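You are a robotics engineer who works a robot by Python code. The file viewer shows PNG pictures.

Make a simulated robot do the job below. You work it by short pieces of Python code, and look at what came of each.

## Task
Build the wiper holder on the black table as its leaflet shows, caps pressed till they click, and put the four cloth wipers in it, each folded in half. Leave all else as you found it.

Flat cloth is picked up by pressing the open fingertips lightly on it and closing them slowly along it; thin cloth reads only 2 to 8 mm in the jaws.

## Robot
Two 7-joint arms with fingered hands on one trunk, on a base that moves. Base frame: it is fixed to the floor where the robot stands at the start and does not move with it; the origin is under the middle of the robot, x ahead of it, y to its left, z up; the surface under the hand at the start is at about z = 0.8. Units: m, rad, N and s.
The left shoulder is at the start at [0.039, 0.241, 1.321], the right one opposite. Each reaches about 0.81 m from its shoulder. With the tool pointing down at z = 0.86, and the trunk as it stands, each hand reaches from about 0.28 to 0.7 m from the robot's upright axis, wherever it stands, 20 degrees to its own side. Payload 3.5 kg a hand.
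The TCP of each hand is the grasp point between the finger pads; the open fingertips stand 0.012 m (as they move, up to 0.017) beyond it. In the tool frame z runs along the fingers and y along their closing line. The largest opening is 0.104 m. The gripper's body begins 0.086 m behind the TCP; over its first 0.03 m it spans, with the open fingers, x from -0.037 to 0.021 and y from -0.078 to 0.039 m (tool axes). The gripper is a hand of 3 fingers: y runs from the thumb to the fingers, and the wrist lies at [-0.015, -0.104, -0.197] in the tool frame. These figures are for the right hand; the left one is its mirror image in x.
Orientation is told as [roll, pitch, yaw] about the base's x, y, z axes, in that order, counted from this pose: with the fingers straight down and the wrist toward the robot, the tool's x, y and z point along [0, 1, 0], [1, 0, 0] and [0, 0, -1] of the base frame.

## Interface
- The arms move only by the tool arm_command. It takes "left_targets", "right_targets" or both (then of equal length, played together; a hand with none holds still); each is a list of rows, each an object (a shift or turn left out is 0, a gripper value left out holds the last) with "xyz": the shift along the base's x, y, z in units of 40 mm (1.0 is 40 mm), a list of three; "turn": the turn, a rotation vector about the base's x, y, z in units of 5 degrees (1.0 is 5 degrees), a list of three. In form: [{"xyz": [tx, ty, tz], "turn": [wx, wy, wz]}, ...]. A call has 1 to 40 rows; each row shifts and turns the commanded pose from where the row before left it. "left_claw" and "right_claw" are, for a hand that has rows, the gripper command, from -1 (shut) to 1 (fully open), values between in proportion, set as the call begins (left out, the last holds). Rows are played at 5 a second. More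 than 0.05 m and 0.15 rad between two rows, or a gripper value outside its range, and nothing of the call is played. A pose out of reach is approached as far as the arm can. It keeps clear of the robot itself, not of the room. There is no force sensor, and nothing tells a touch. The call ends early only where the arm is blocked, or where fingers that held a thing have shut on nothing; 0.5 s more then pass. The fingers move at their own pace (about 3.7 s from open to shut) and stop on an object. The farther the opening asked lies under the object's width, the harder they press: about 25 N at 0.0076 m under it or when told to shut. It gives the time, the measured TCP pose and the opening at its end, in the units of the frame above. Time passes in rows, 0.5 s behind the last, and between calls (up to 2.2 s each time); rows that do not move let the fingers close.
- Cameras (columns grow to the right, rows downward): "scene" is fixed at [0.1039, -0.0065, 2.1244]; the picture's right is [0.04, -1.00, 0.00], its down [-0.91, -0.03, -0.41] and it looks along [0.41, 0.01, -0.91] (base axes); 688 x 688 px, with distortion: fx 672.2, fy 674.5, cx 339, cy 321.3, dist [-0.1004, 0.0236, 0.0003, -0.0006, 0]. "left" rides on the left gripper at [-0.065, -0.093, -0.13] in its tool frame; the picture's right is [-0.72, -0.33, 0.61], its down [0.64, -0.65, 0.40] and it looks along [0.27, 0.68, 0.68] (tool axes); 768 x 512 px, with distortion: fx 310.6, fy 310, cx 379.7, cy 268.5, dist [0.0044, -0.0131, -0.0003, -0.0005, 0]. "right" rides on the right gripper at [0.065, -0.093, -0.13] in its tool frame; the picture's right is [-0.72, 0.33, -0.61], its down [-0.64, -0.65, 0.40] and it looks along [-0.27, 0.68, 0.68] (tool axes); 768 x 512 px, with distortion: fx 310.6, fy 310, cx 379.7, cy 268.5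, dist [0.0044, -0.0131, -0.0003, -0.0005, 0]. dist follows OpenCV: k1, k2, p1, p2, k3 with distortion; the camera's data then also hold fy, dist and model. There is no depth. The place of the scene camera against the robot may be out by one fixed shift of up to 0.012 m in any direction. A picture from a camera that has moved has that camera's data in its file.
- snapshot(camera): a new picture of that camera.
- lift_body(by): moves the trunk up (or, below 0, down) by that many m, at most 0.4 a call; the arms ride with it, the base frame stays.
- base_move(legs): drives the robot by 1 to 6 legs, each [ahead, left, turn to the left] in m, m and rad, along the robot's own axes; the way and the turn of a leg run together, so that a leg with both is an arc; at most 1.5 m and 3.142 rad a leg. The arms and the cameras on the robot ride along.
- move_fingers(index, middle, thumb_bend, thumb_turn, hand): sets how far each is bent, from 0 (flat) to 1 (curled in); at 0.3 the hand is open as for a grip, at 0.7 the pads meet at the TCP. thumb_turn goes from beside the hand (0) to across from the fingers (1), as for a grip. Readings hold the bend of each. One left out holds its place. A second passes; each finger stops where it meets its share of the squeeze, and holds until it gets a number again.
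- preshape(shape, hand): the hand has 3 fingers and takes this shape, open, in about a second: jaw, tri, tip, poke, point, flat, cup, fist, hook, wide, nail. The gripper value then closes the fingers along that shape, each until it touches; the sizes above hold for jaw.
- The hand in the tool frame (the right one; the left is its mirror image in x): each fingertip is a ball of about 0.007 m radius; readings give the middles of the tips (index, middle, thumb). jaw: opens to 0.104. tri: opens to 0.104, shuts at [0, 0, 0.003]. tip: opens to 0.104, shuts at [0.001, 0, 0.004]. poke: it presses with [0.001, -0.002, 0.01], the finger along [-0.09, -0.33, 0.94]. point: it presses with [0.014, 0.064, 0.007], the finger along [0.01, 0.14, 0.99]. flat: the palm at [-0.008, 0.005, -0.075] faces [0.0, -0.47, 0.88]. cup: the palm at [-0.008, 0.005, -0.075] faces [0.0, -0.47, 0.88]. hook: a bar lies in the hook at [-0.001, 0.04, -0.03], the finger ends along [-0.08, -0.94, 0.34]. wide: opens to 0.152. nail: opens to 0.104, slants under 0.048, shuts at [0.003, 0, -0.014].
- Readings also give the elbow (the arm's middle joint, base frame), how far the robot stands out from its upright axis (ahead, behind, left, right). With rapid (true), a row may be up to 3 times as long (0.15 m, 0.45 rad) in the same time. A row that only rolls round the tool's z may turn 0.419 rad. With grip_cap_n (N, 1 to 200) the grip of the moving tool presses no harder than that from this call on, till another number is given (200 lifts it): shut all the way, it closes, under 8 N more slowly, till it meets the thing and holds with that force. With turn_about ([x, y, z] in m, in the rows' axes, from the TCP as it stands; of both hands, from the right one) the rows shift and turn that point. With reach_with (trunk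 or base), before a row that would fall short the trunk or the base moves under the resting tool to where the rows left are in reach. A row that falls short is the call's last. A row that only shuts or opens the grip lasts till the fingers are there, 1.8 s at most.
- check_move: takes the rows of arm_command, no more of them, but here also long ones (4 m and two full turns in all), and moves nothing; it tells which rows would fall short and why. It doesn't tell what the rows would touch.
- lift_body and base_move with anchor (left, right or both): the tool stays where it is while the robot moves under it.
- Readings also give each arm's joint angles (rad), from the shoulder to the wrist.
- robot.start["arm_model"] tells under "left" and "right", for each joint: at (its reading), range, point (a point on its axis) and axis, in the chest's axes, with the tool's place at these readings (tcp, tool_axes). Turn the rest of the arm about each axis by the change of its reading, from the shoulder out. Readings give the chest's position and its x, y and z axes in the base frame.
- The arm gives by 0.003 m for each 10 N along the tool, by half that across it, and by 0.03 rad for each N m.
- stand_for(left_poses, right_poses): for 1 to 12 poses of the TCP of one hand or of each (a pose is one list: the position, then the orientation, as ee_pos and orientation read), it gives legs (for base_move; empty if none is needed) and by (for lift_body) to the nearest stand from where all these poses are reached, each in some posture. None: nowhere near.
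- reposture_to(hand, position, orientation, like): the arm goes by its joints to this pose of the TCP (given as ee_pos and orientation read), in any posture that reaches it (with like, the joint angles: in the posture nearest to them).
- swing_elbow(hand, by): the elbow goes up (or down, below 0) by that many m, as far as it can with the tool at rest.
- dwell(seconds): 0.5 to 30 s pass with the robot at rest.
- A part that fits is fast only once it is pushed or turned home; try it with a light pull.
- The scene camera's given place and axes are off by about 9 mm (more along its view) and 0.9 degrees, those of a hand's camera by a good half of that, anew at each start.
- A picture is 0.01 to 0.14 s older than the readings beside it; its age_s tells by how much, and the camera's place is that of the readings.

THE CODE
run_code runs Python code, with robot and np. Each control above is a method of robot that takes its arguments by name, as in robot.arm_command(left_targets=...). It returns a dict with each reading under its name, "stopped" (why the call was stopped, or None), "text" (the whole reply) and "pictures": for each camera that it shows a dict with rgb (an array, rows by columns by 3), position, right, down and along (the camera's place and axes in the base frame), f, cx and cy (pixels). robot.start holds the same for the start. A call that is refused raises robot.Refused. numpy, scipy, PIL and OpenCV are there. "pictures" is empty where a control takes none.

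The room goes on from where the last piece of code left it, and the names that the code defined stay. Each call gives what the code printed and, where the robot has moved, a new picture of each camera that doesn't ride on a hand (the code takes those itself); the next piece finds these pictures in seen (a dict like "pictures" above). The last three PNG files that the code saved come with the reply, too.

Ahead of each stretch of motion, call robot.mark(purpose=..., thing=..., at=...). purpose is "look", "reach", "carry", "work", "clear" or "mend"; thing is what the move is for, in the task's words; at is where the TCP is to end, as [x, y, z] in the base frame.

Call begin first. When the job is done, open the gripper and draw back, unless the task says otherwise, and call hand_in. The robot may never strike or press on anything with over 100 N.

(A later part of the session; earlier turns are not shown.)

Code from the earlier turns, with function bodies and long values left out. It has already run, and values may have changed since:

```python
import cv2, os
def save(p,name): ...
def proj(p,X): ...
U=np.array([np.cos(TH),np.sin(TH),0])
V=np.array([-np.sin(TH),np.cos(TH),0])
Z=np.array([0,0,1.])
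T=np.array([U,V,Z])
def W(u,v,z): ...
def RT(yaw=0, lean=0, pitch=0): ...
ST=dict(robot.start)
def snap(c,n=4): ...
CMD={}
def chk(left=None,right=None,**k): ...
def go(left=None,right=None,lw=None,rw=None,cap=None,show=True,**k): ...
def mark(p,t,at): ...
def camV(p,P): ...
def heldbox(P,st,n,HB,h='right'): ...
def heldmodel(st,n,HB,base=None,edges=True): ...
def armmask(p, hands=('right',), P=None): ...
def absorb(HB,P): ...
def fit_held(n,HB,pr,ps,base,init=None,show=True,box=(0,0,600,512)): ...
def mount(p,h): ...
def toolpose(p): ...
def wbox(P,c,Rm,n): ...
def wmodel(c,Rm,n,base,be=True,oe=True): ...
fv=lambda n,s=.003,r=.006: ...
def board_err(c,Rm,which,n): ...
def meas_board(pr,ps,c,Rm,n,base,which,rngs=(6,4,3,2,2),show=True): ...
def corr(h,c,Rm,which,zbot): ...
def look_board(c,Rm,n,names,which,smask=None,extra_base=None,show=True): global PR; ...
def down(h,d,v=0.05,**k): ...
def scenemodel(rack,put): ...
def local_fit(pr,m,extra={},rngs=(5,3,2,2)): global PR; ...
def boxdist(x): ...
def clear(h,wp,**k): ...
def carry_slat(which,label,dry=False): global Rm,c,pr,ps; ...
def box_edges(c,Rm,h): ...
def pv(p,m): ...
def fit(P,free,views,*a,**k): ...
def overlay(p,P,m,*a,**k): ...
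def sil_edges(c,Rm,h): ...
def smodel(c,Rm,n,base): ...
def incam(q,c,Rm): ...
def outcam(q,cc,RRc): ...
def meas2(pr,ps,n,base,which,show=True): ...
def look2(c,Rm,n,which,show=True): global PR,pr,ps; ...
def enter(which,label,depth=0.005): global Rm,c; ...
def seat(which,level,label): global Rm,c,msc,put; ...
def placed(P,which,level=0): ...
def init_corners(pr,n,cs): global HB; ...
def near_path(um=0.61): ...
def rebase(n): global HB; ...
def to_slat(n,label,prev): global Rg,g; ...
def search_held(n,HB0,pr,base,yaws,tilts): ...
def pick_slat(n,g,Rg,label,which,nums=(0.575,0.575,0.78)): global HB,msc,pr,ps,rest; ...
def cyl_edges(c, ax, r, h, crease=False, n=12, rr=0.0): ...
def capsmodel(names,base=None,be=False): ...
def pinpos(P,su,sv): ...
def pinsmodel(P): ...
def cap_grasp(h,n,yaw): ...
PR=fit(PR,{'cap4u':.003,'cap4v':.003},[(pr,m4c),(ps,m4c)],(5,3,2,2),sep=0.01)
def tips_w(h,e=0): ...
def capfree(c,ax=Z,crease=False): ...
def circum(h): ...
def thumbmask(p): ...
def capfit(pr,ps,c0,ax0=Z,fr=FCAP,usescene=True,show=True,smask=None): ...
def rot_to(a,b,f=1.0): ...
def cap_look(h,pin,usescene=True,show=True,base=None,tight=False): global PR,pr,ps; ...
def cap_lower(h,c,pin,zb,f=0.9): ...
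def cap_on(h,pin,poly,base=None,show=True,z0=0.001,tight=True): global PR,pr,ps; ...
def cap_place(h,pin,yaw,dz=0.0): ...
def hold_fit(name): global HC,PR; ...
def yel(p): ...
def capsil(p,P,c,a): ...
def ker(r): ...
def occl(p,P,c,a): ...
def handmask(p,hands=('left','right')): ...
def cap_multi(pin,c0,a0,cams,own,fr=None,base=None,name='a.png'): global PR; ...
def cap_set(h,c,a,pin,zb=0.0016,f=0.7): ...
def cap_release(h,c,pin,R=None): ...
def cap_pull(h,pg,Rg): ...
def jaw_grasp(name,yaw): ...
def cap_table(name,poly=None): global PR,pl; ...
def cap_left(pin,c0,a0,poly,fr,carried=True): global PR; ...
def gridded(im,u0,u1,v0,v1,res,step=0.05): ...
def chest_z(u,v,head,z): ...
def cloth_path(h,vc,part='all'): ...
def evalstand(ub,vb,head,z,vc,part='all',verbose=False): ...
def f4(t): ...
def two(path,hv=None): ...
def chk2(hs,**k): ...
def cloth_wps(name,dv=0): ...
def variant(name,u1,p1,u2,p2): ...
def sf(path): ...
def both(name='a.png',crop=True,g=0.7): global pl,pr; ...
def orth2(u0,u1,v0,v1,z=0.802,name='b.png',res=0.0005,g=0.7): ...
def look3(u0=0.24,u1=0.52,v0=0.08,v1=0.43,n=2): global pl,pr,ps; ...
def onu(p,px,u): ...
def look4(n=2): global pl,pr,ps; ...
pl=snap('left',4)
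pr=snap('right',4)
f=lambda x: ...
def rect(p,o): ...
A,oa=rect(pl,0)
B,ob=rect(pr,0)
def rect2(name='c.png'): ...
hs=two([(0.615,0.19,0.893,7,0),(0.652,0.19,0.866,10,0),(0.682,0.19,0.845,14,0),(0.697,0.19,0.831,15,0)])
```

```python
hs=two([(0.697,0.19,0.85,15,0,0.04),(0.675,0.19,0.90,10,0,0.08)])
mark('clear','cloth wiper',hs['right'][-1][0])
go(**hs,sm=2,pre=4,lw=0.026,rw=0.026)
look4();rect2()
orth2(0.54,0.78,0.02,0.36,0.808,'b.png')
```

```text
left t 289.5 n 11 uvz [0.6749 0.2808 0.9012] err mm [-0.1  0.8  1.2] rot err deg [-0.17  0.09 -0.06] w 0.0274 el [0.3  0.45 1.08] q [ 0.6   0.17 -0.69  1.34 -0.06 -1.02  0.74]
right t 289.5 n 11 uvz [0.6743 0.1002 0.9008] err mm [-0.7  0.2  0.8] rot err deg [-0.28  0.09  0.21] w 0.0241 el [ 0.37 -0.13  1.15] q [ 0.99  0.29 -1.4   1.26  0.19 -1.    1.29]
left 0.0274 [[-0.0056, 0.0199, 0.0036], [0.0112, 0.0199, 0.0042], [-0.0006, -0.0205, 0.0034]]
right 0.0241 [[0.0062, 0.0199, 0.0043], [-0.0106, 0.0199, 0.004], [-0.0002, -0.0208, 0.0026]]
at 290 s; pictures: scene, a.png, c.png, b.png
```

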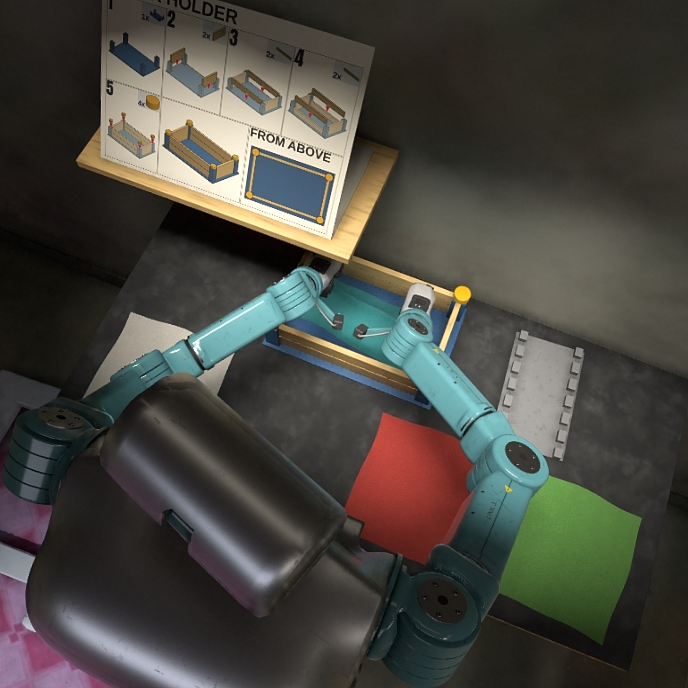

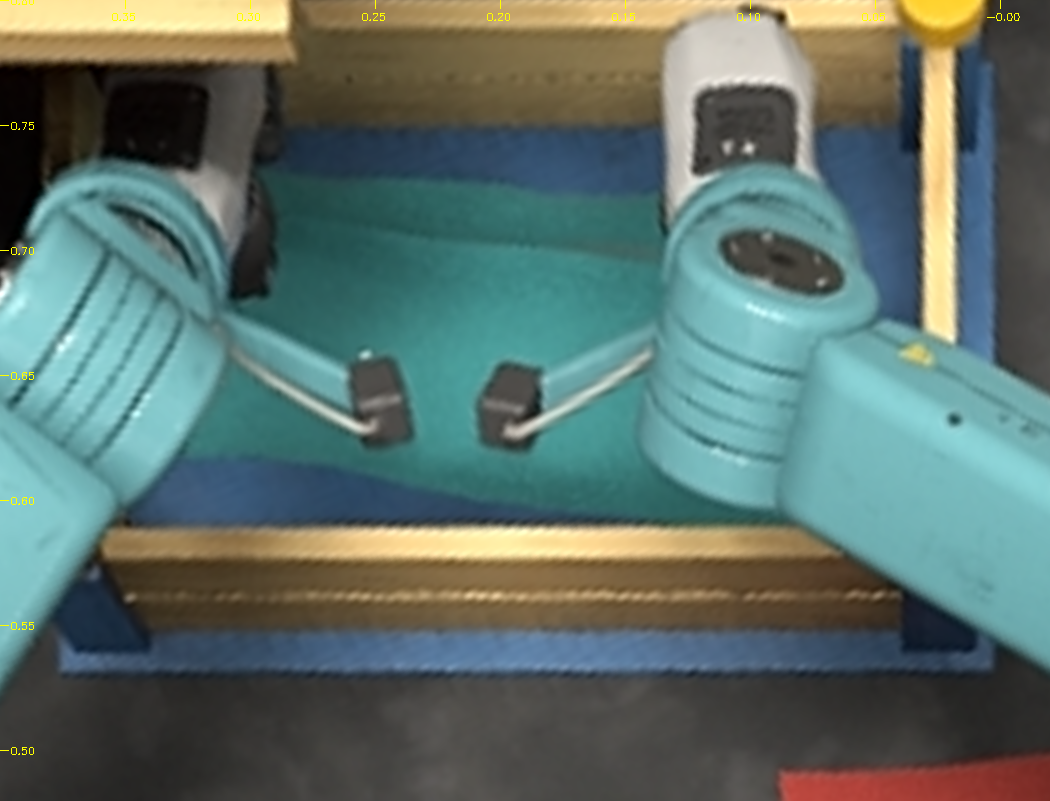

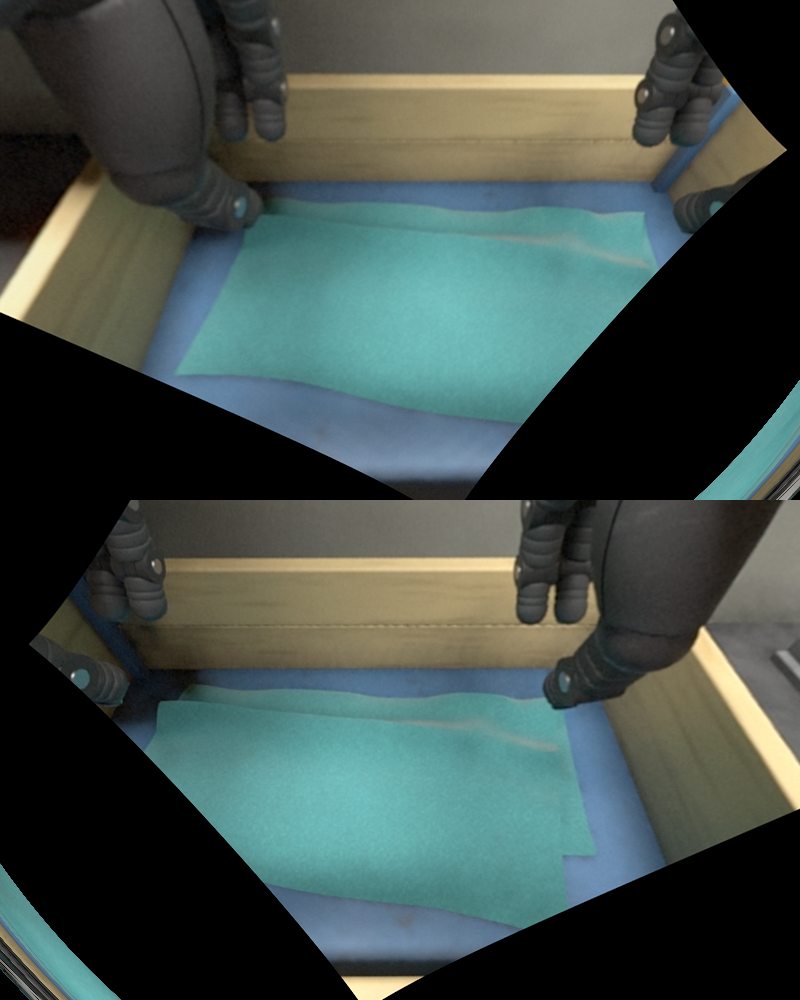

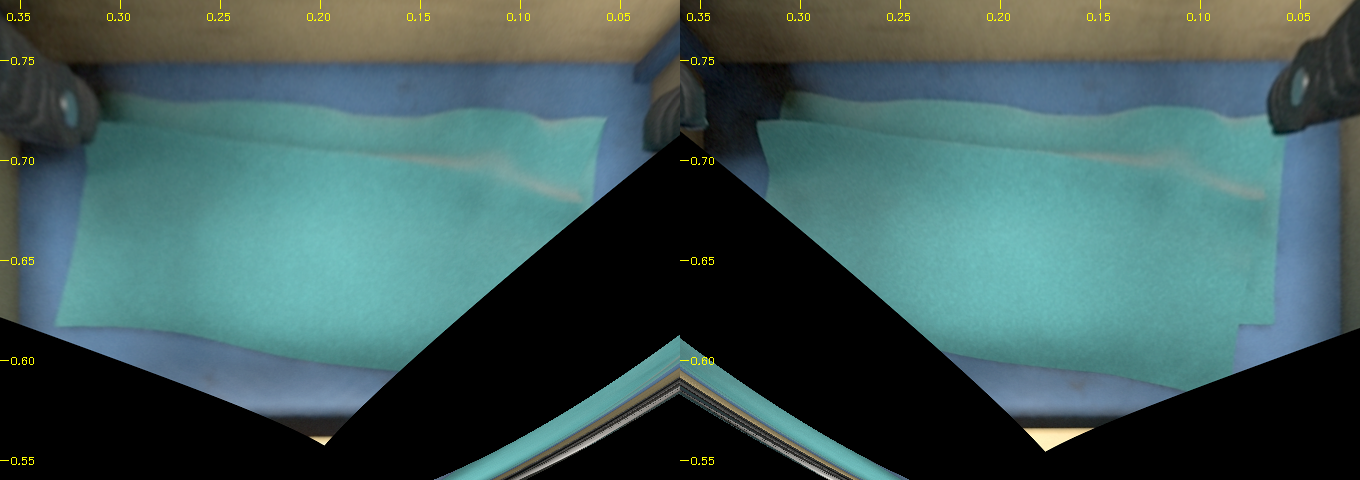

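```python
Rs=RT(0,0,-0.2)
w=[(W(0.652,0.104,0.86),RT(0,0,3)),(W(0.647,0.104,0.826),Rs,0.06),(W(0.647,0.104,0.8185),Rs,0.02)]
chk(right=w+[(W(0.681,0.104,0.8185),Rs,0.03)],sm=2)
mark('mend','cloth wiper',W(0.681,0.104,0.8185))
go(right=w,v=0.07,sm=2,rw=0.068)
print(ST['right_fingertips'],tips_w('right')@T.T)
look4();orth2(0.54,0.78,0.02,0.36,0.808,'c.png')
```

```text
13 rows; ['every row is in reach']
right t 291.8 n 10 uvz [0.6467 0.1046 0.8201] err mm [-0.3  0.6  1.6] rot err deg [ 0.12 -0.2   0.26] w 0.07 el [ 0.36 -0.09  1.13] q [ 0.93  0.17 -1.43  0.98  0.33 -0.87  1.2 ]
[[0.0058, 0.0412, 0.0044], [-0.01, 0.0409, 0.0038], [-0.0009, -0.042, 0.0023]] [[0.6878 0.1106 0.8157]
 [0.6876 0.0948 0.8163]
 [0.6047 0.1035 0.8178]]
left 0.0274 [[-0.0056, 0.0199, 0.0036], [0.0112, 0.0199, 0.0042], [-0.0006, -0.0205, 0.0034]]
right 0.07 [[0.0058, 0.0412, 0.0044], [-0.01, 0.0409, 0.0038], [-0.0009, -0.042, 0.0023]]
at 292 s; pictures: scene, b.png, a.png, c.png
```

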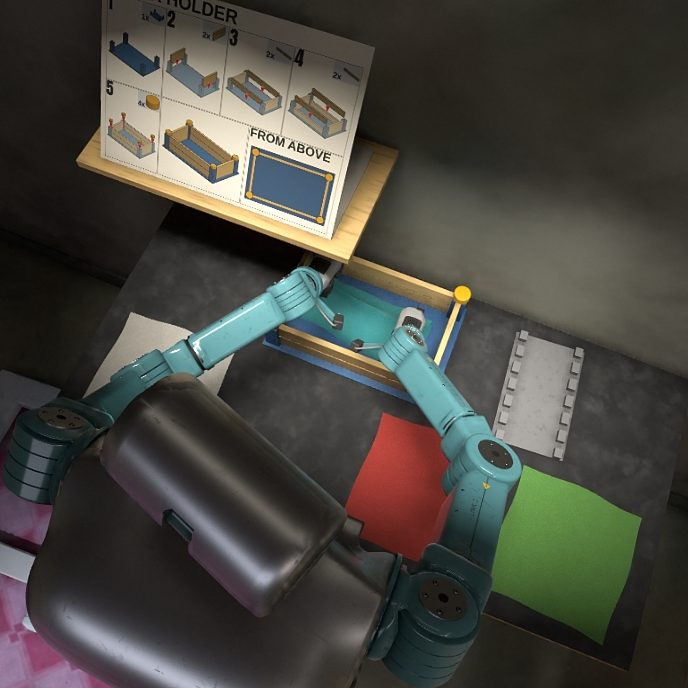

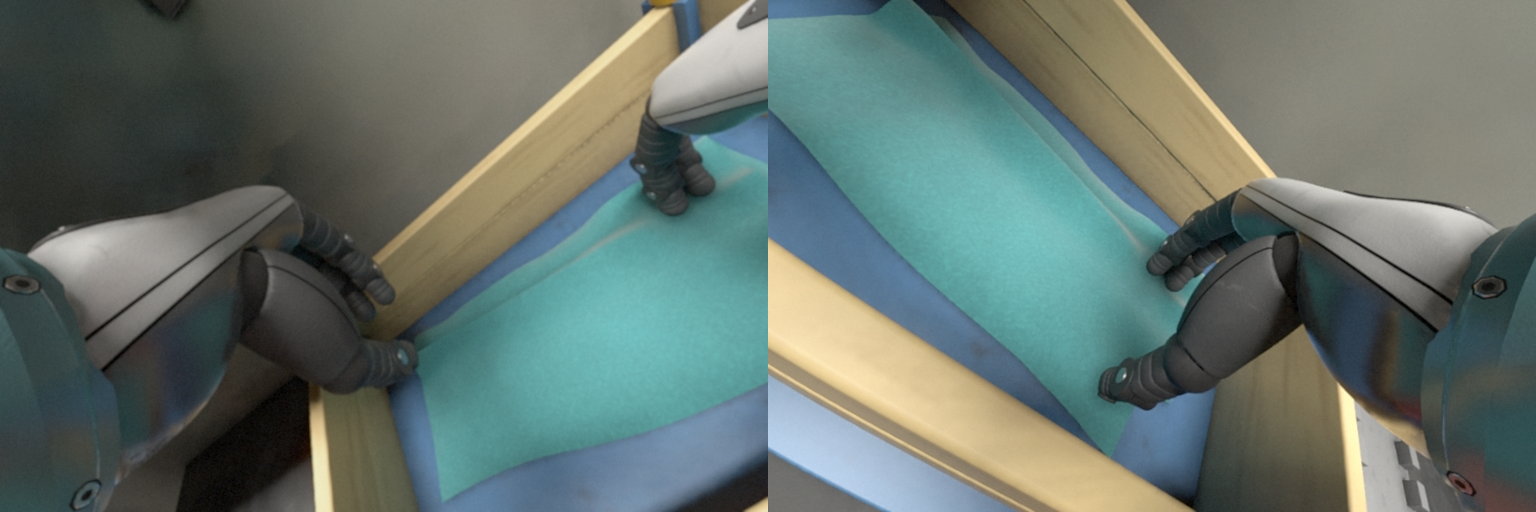

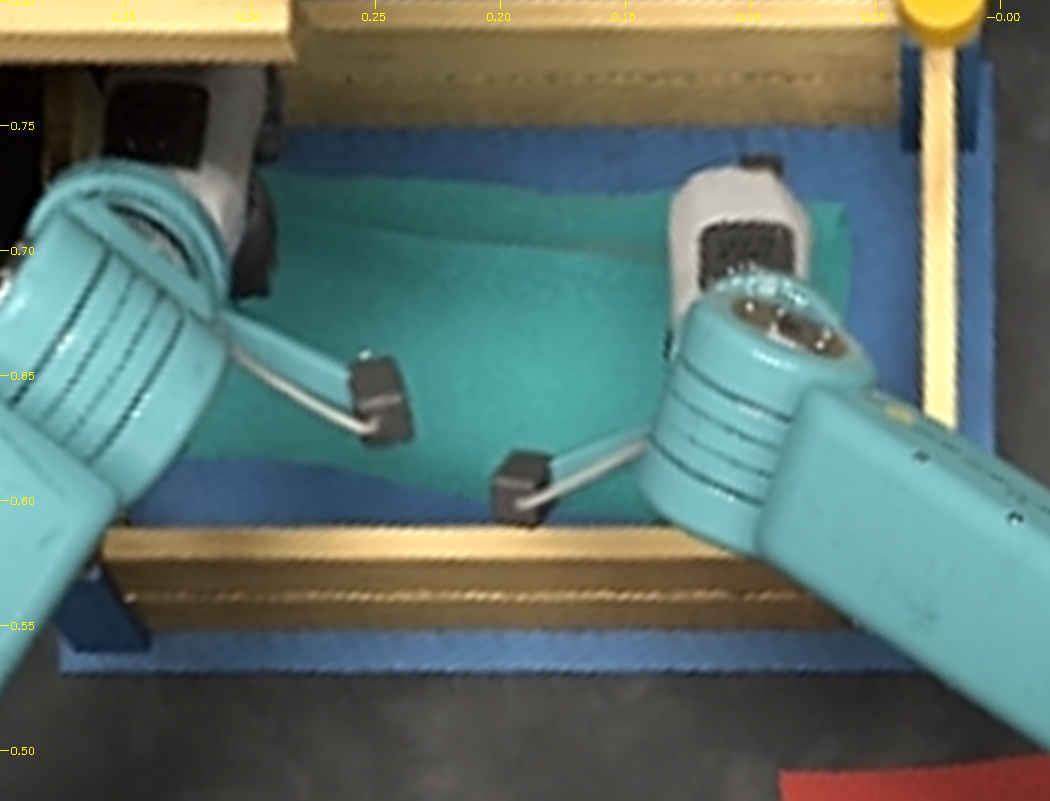

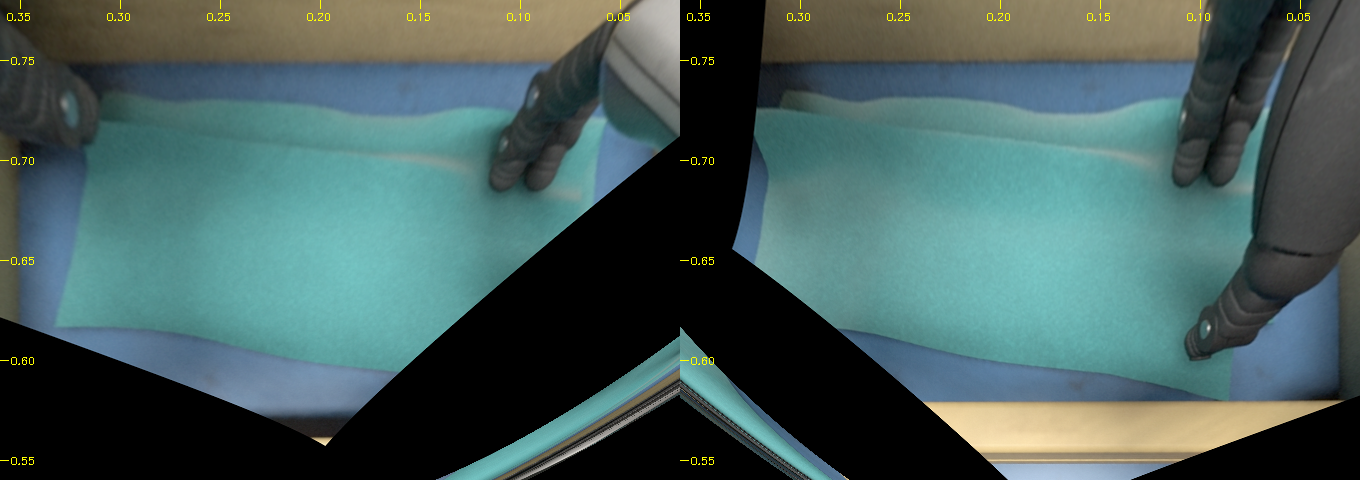

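```python
go(right=[(W(0.649,0.104,0.8177),Rs,0.015),(W(0.667,0.103,0.8177),Rs,0.025)],sm=1)
print(ST['right_fingertips'])
look4();orth2(0.54,0.78,0.02,0.36,0.808,'c.png')
```

```text
right t 293.2 n 5 uvz [0.6663 0.1033 0.8197] err mm [-0.7  0.3  2. ] rot err deg [ 0.12 -0.2   0.26] w 0.0597 el [ 0.36 -0.07  1.14] q [ 0.95  0.11 -1.42  0.83  0.38 -0.79  1.13]
[[0.0055, 0.037, 0.0038], [-0.0101, 0.0364, 0.003], [0.0008, -0.0355, 0.0034]]
left 0.0274 [[-0.0056, 0.0199, 0.0036], [0.0112, 0.0199, 0.0042], [-0.0006, -0.0205, 0.0034]]
right 0.0597 [[0.0055, 0.037, 0.0038], [-0.0101, 0.0364, 0.003], [0.0008, -0.0355, 0.0034]]
at 293 s; pictures: scene, b.png, a.png, c.png
```

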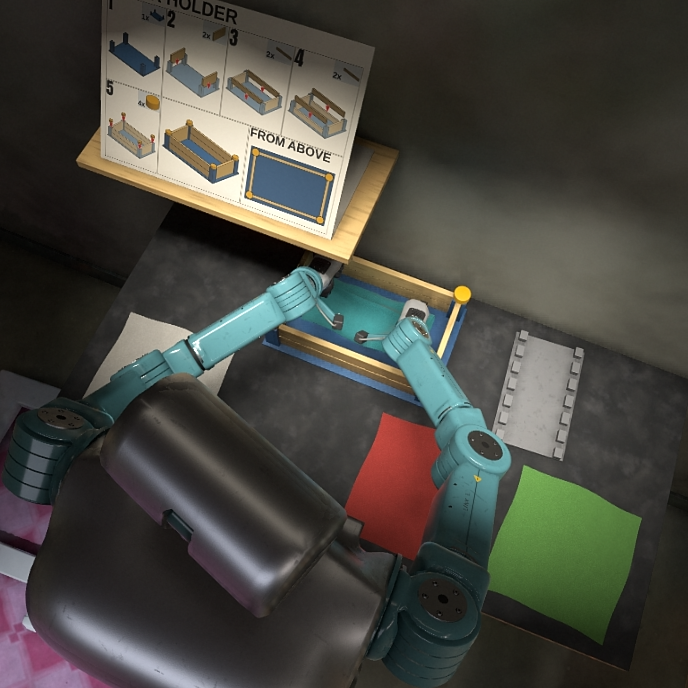

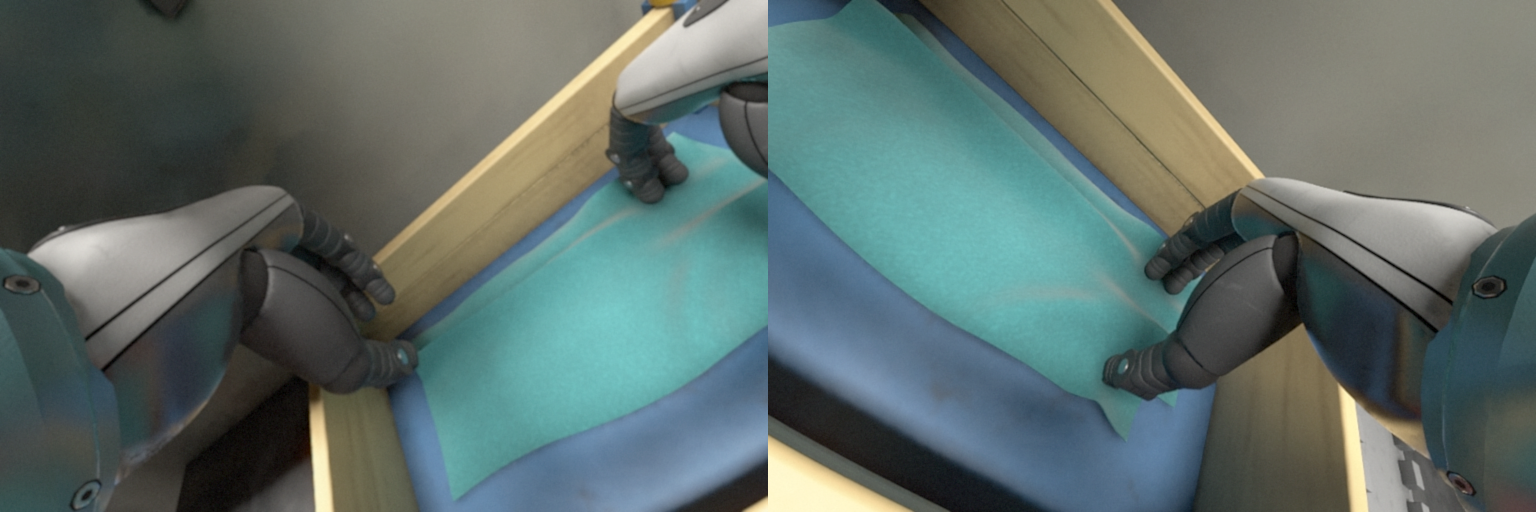

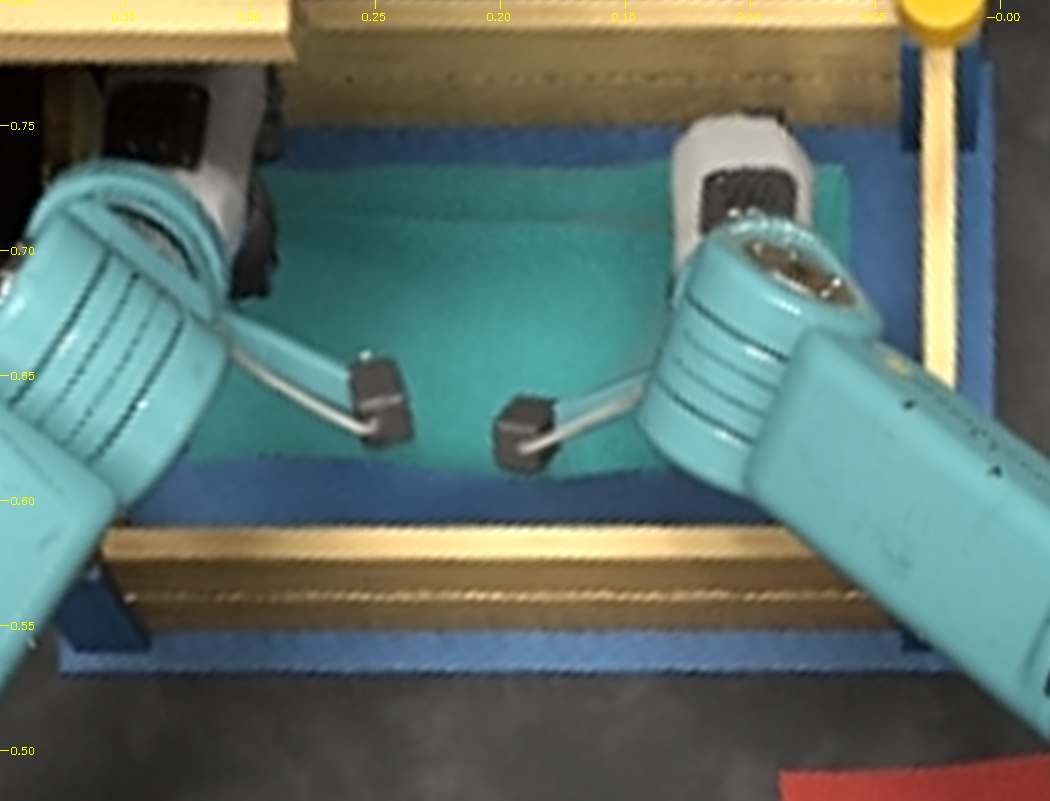

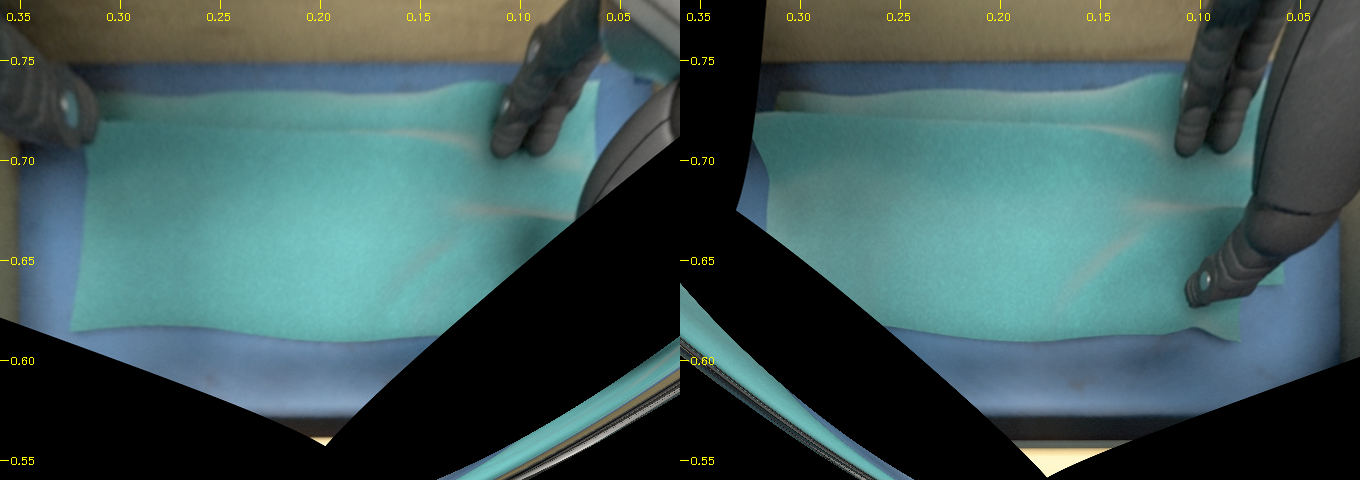

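```python
Rs=RT(0,0,4)
def thumb_at(u,v,z,R,h='right'): return W(u,v,z)-R@np.array(ST[h+'_fingertips'][2])
t0=T@tips_w('right')[2];print(t0)
zt=0.8150
w=[(thumb_at(t0[0]-0.002,t0[1],zt,Rs),Rs,0.02),(thumb_at(t0[0]-0.010,t0[1],zt,Rs),Rs,0.025),(thumb_at(t0[0]-0.011,t0[1],zt+0.006,Rs),Rs,0.03),(thumb_at(0.608,0.091,zt+0.006,Rs),Rs,0.05)]
go(right=w,sm=1)
print(ST['right_fingertips'],T@tips_w('right')[2])
look4();orth2(0.54,0.78,0.02,0.36,0.808,'c.png')
```

```text
[0.6308 0.1039 0.8163]
right t 295.5 n 6 uvz [0.6423 0.0905 0.8278] err mm [-0.8  0.3  0.9] rot err deg [-0.11 -0.13  0.25] w 0.07 el [ 0.35 -0.12  1.13] q [ 0.91  0.26 -1.45  1.13  0.21 -0.89  1.31]
[[0.0061, 0.0404, 0.0042], [-0.0112, 0.0405, 0.0035], [-0.0002, -0.0424, 0.0034]] [0.6003 0.0901 0.8214]
left 0.0274 [[-0.0056, 0.0199, 0.0036], [0.0112, 0.0199, 0.0042], [-0.0006, -0.0205, 0.0034]]
right 0.07 [[0.0061, 0.0404, 0.0042], [-0.0112, 0.0405, 0.0035], [-0.0002, -0.0424, 0.0034]]
at 296 s; pictures: scene, b.png, a.png, c.png
```

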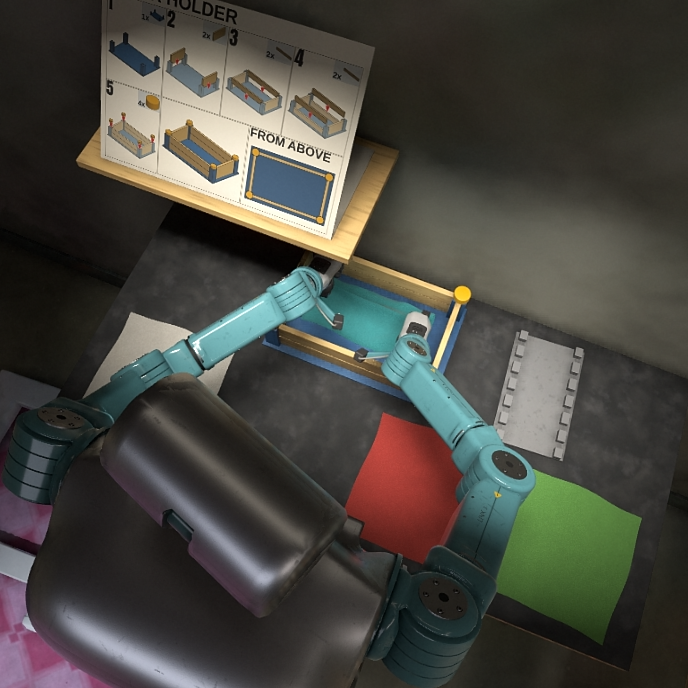

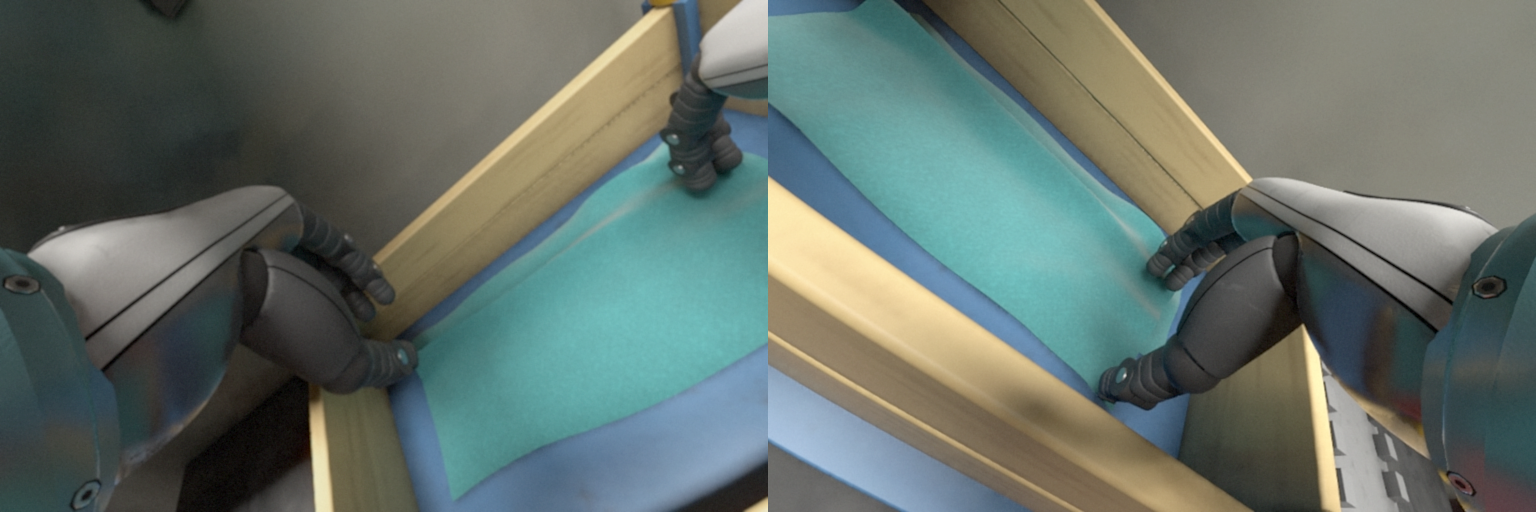

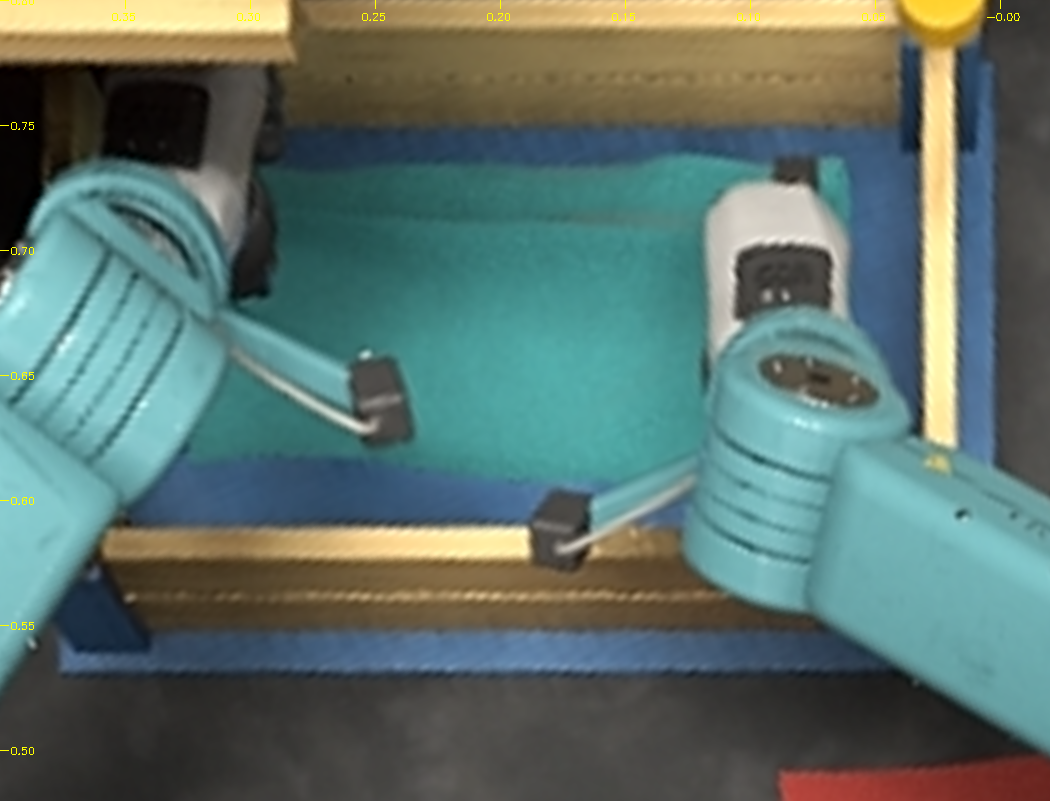

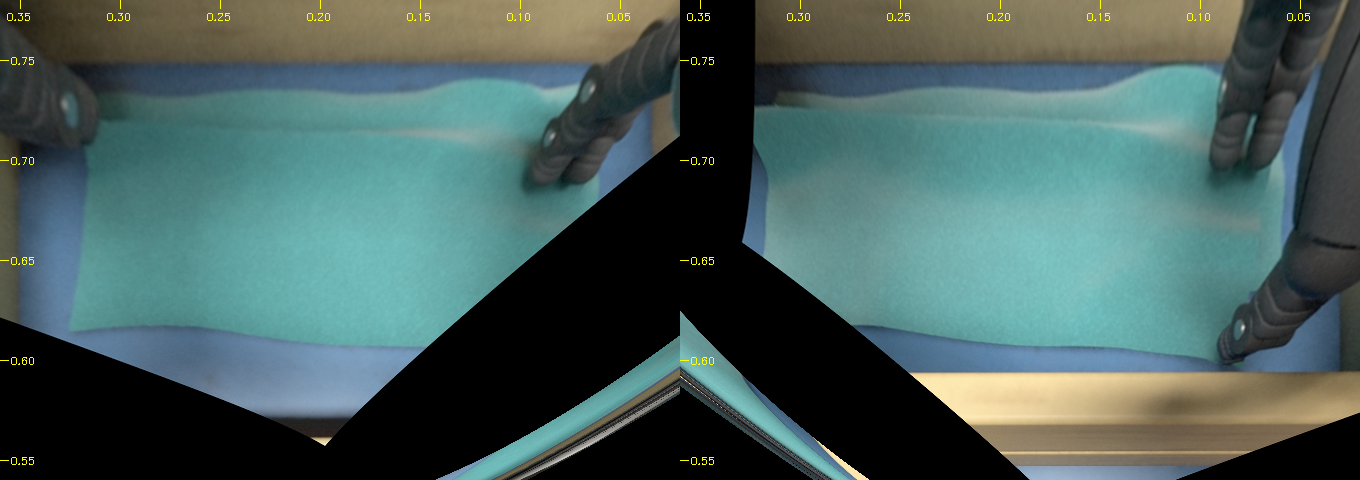

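```python
zt=0.8147
w=[(thumb_at(0.6085,0.091,zt+0.004,Rs),Rs,0.04),(thumb_at(0.6085,0.091,zt,Rs),Rs,0.02),(thumb_at(0.636,0.076,zt+0.0003,Rs),Rs,0.03)]
go(right=w,sm=1)
print(ST['right_fingertips'],T@tips_w('right')[2])
look4();orth2(0.54,0.78,0.02,0.36,0.808,'c.png')
```

```text
right t 297.6 n 8 uvz [0.6781 0.0756 0.8224] err mm [ 0.1 -0.6  1.1] rot err deg [-0.11 -0.13  0.25] w 0.068 el [ 0.36 -0.09  1.14] q [ 0.94  0.19 -1.43  0.89  0.3  -0.74  1.2 ]
[[0.0061, 0.0404, 0.0042], [-0.0112, 0.0405, 0.0035], [-0.0002, -0.0424, 0.0034]] [0.6361 0.0752 0.816 ]
left 0.0274 [[-0.0056, 0.0199, 0.0036], [0.0112, 0.0199, 0.0042], [-0.0006, -0.0205, 0.0034]]
right 0.068 [[0.0061, 0.0404, 0.0042], [-0.0112, 0.0405, 0.0035], [-0.0002, -0.0424, 0.0034]]
at 298 s; pictures: scene, b.png, a.png, c.png
```

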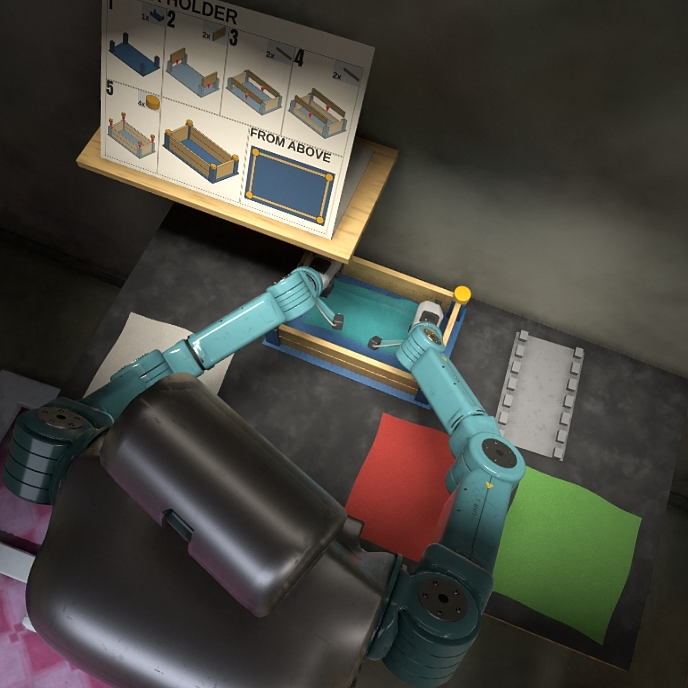

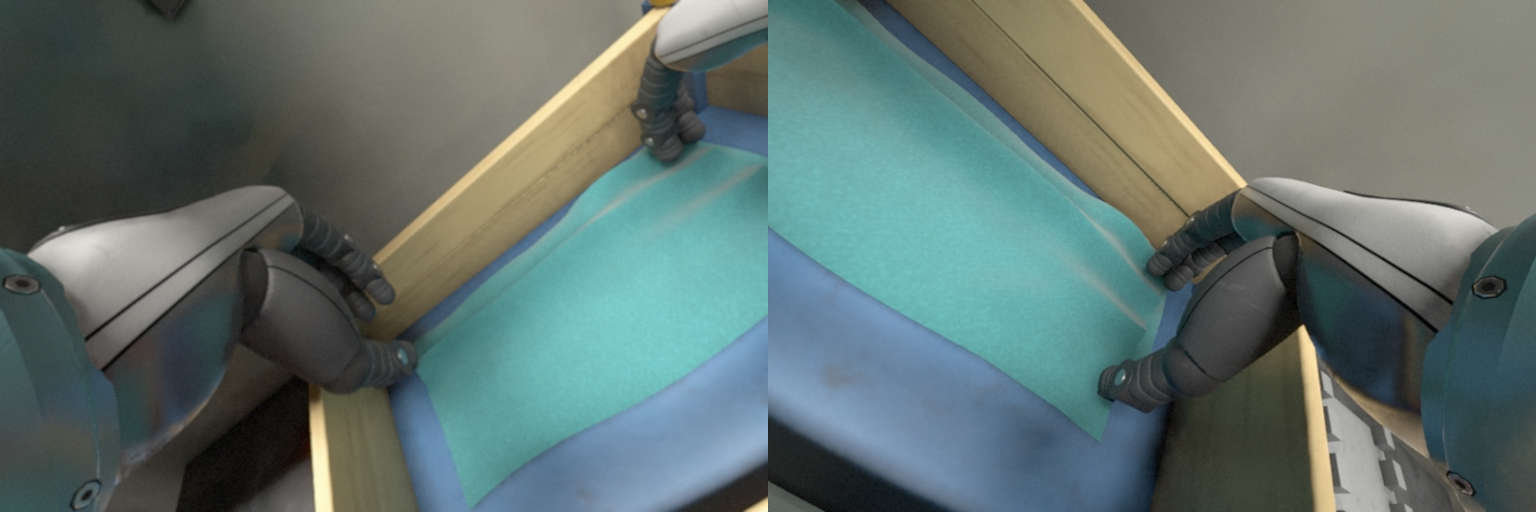

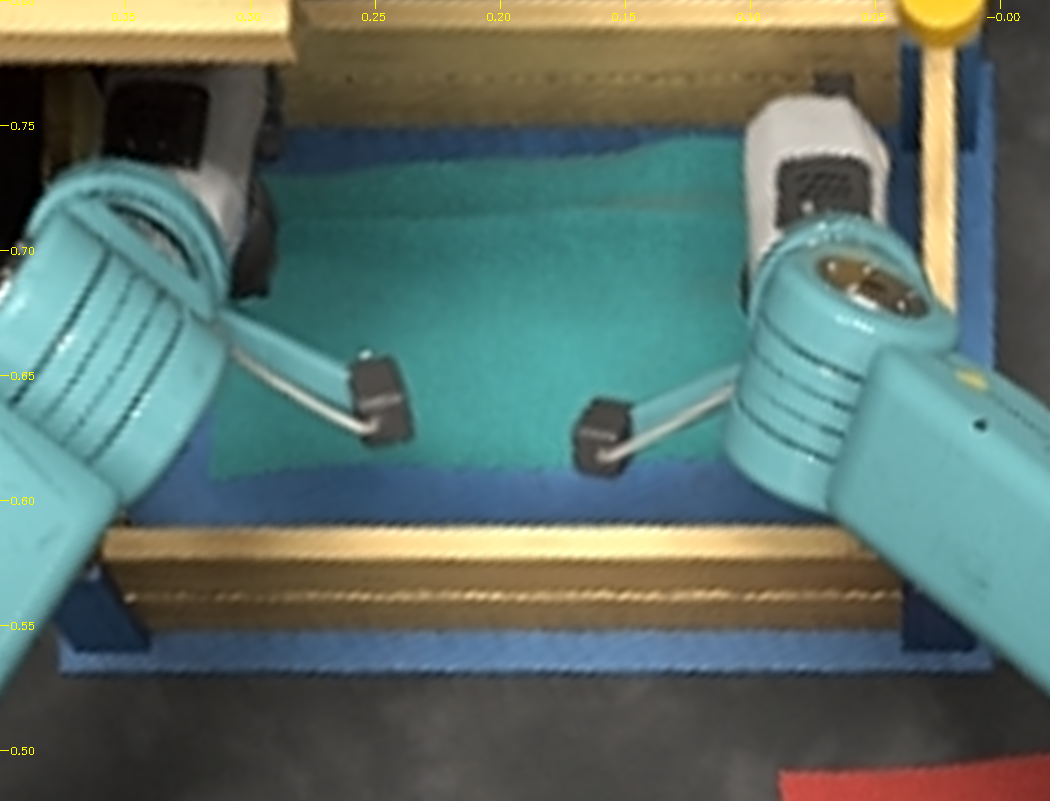

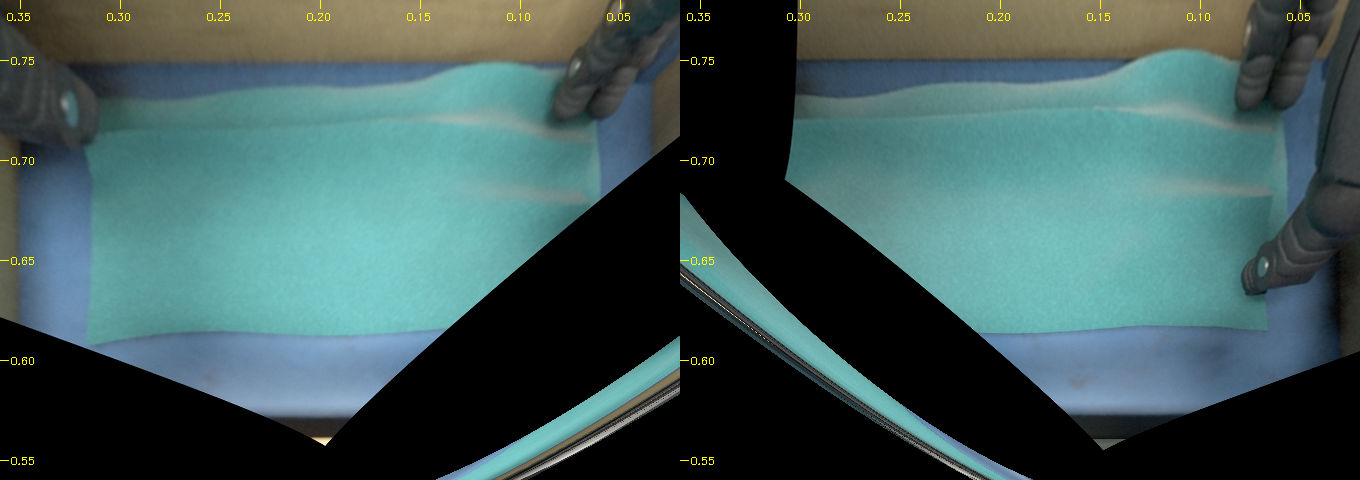

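```python
Rs=RT(0,0,5);tb=np.array([-0.0002,-0.033,0.003])
ta=lambda u,v,z:W(u,v,z)-Rs@tb
p,Rt=CMD['right']
go(right=[(p+Z*0.007-U*0.003,Rt,0.04),(ta(0.623,0.076,0.8215),Rs,0.05)],sm=1,rw=0.051,hold=1)
print(ST['right_fingertips'],T@tips_w('right')[2])
zt=0.8137
go(right=[(ta(0.623,0.076,zt),Rs,0.025),(ta(0.645,0.073,zt+0.0005),Rs,0.025)],sm=1)
print(ST['right_fingertips'],T@tips_w('right')[2])
look4();orth2(0.54,0.78,0.02,0.36,0.808,'c.png')
```

```text
right t 298.8 n 4 uvz [0.6552 0.0762 0.8287] err mm [-0.4  0.   1.3] rot err deg [-0.17 -0.1   0.24] w 0.0482 el [ 0.35 -0.12  1.13] q [ 0.91  0.27 -1.42  1.09  0.21 -0.85  1.28]
[[0.006, 0.0321, 0.0038], [-0.0113, 0.0309, 0.0043], [0.0, -0.0309, 0.0022]] [0.6246 0.0761 0.8238]
right t 300.6 n 7 uvz [0.6772 0.0731 0.8224] err mm [-0.4 -0.1  2.3] rot err deg [-0.23  0.07  0.35] w 0.0508 el [ 0.36 -0.1   1.13] q [ 0.93  0.2  -1.41  0.92  0.26 -0.75  1.21]
[[0.006, 0.0331, 0.004], [-0.0113, 0.032, 0.0029], [-0.0003, -0.0338, 0.003]] [0.6438 0.0725 0.8165]
left 0.0274 [[-0.0056, 0.0199, 0.0036], [0.0112, 0.0199, 0.0042], [-0.0006, -0.0205, 0.0034]]
right 0.0508 [[0.006, 0.0331, 0.004], [-0.0113, 0.032, 0.0029], [-0.0003, -0.0338, 0.003]]
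at 301 s; pictures: scene, b.png, a.png, c.png
```

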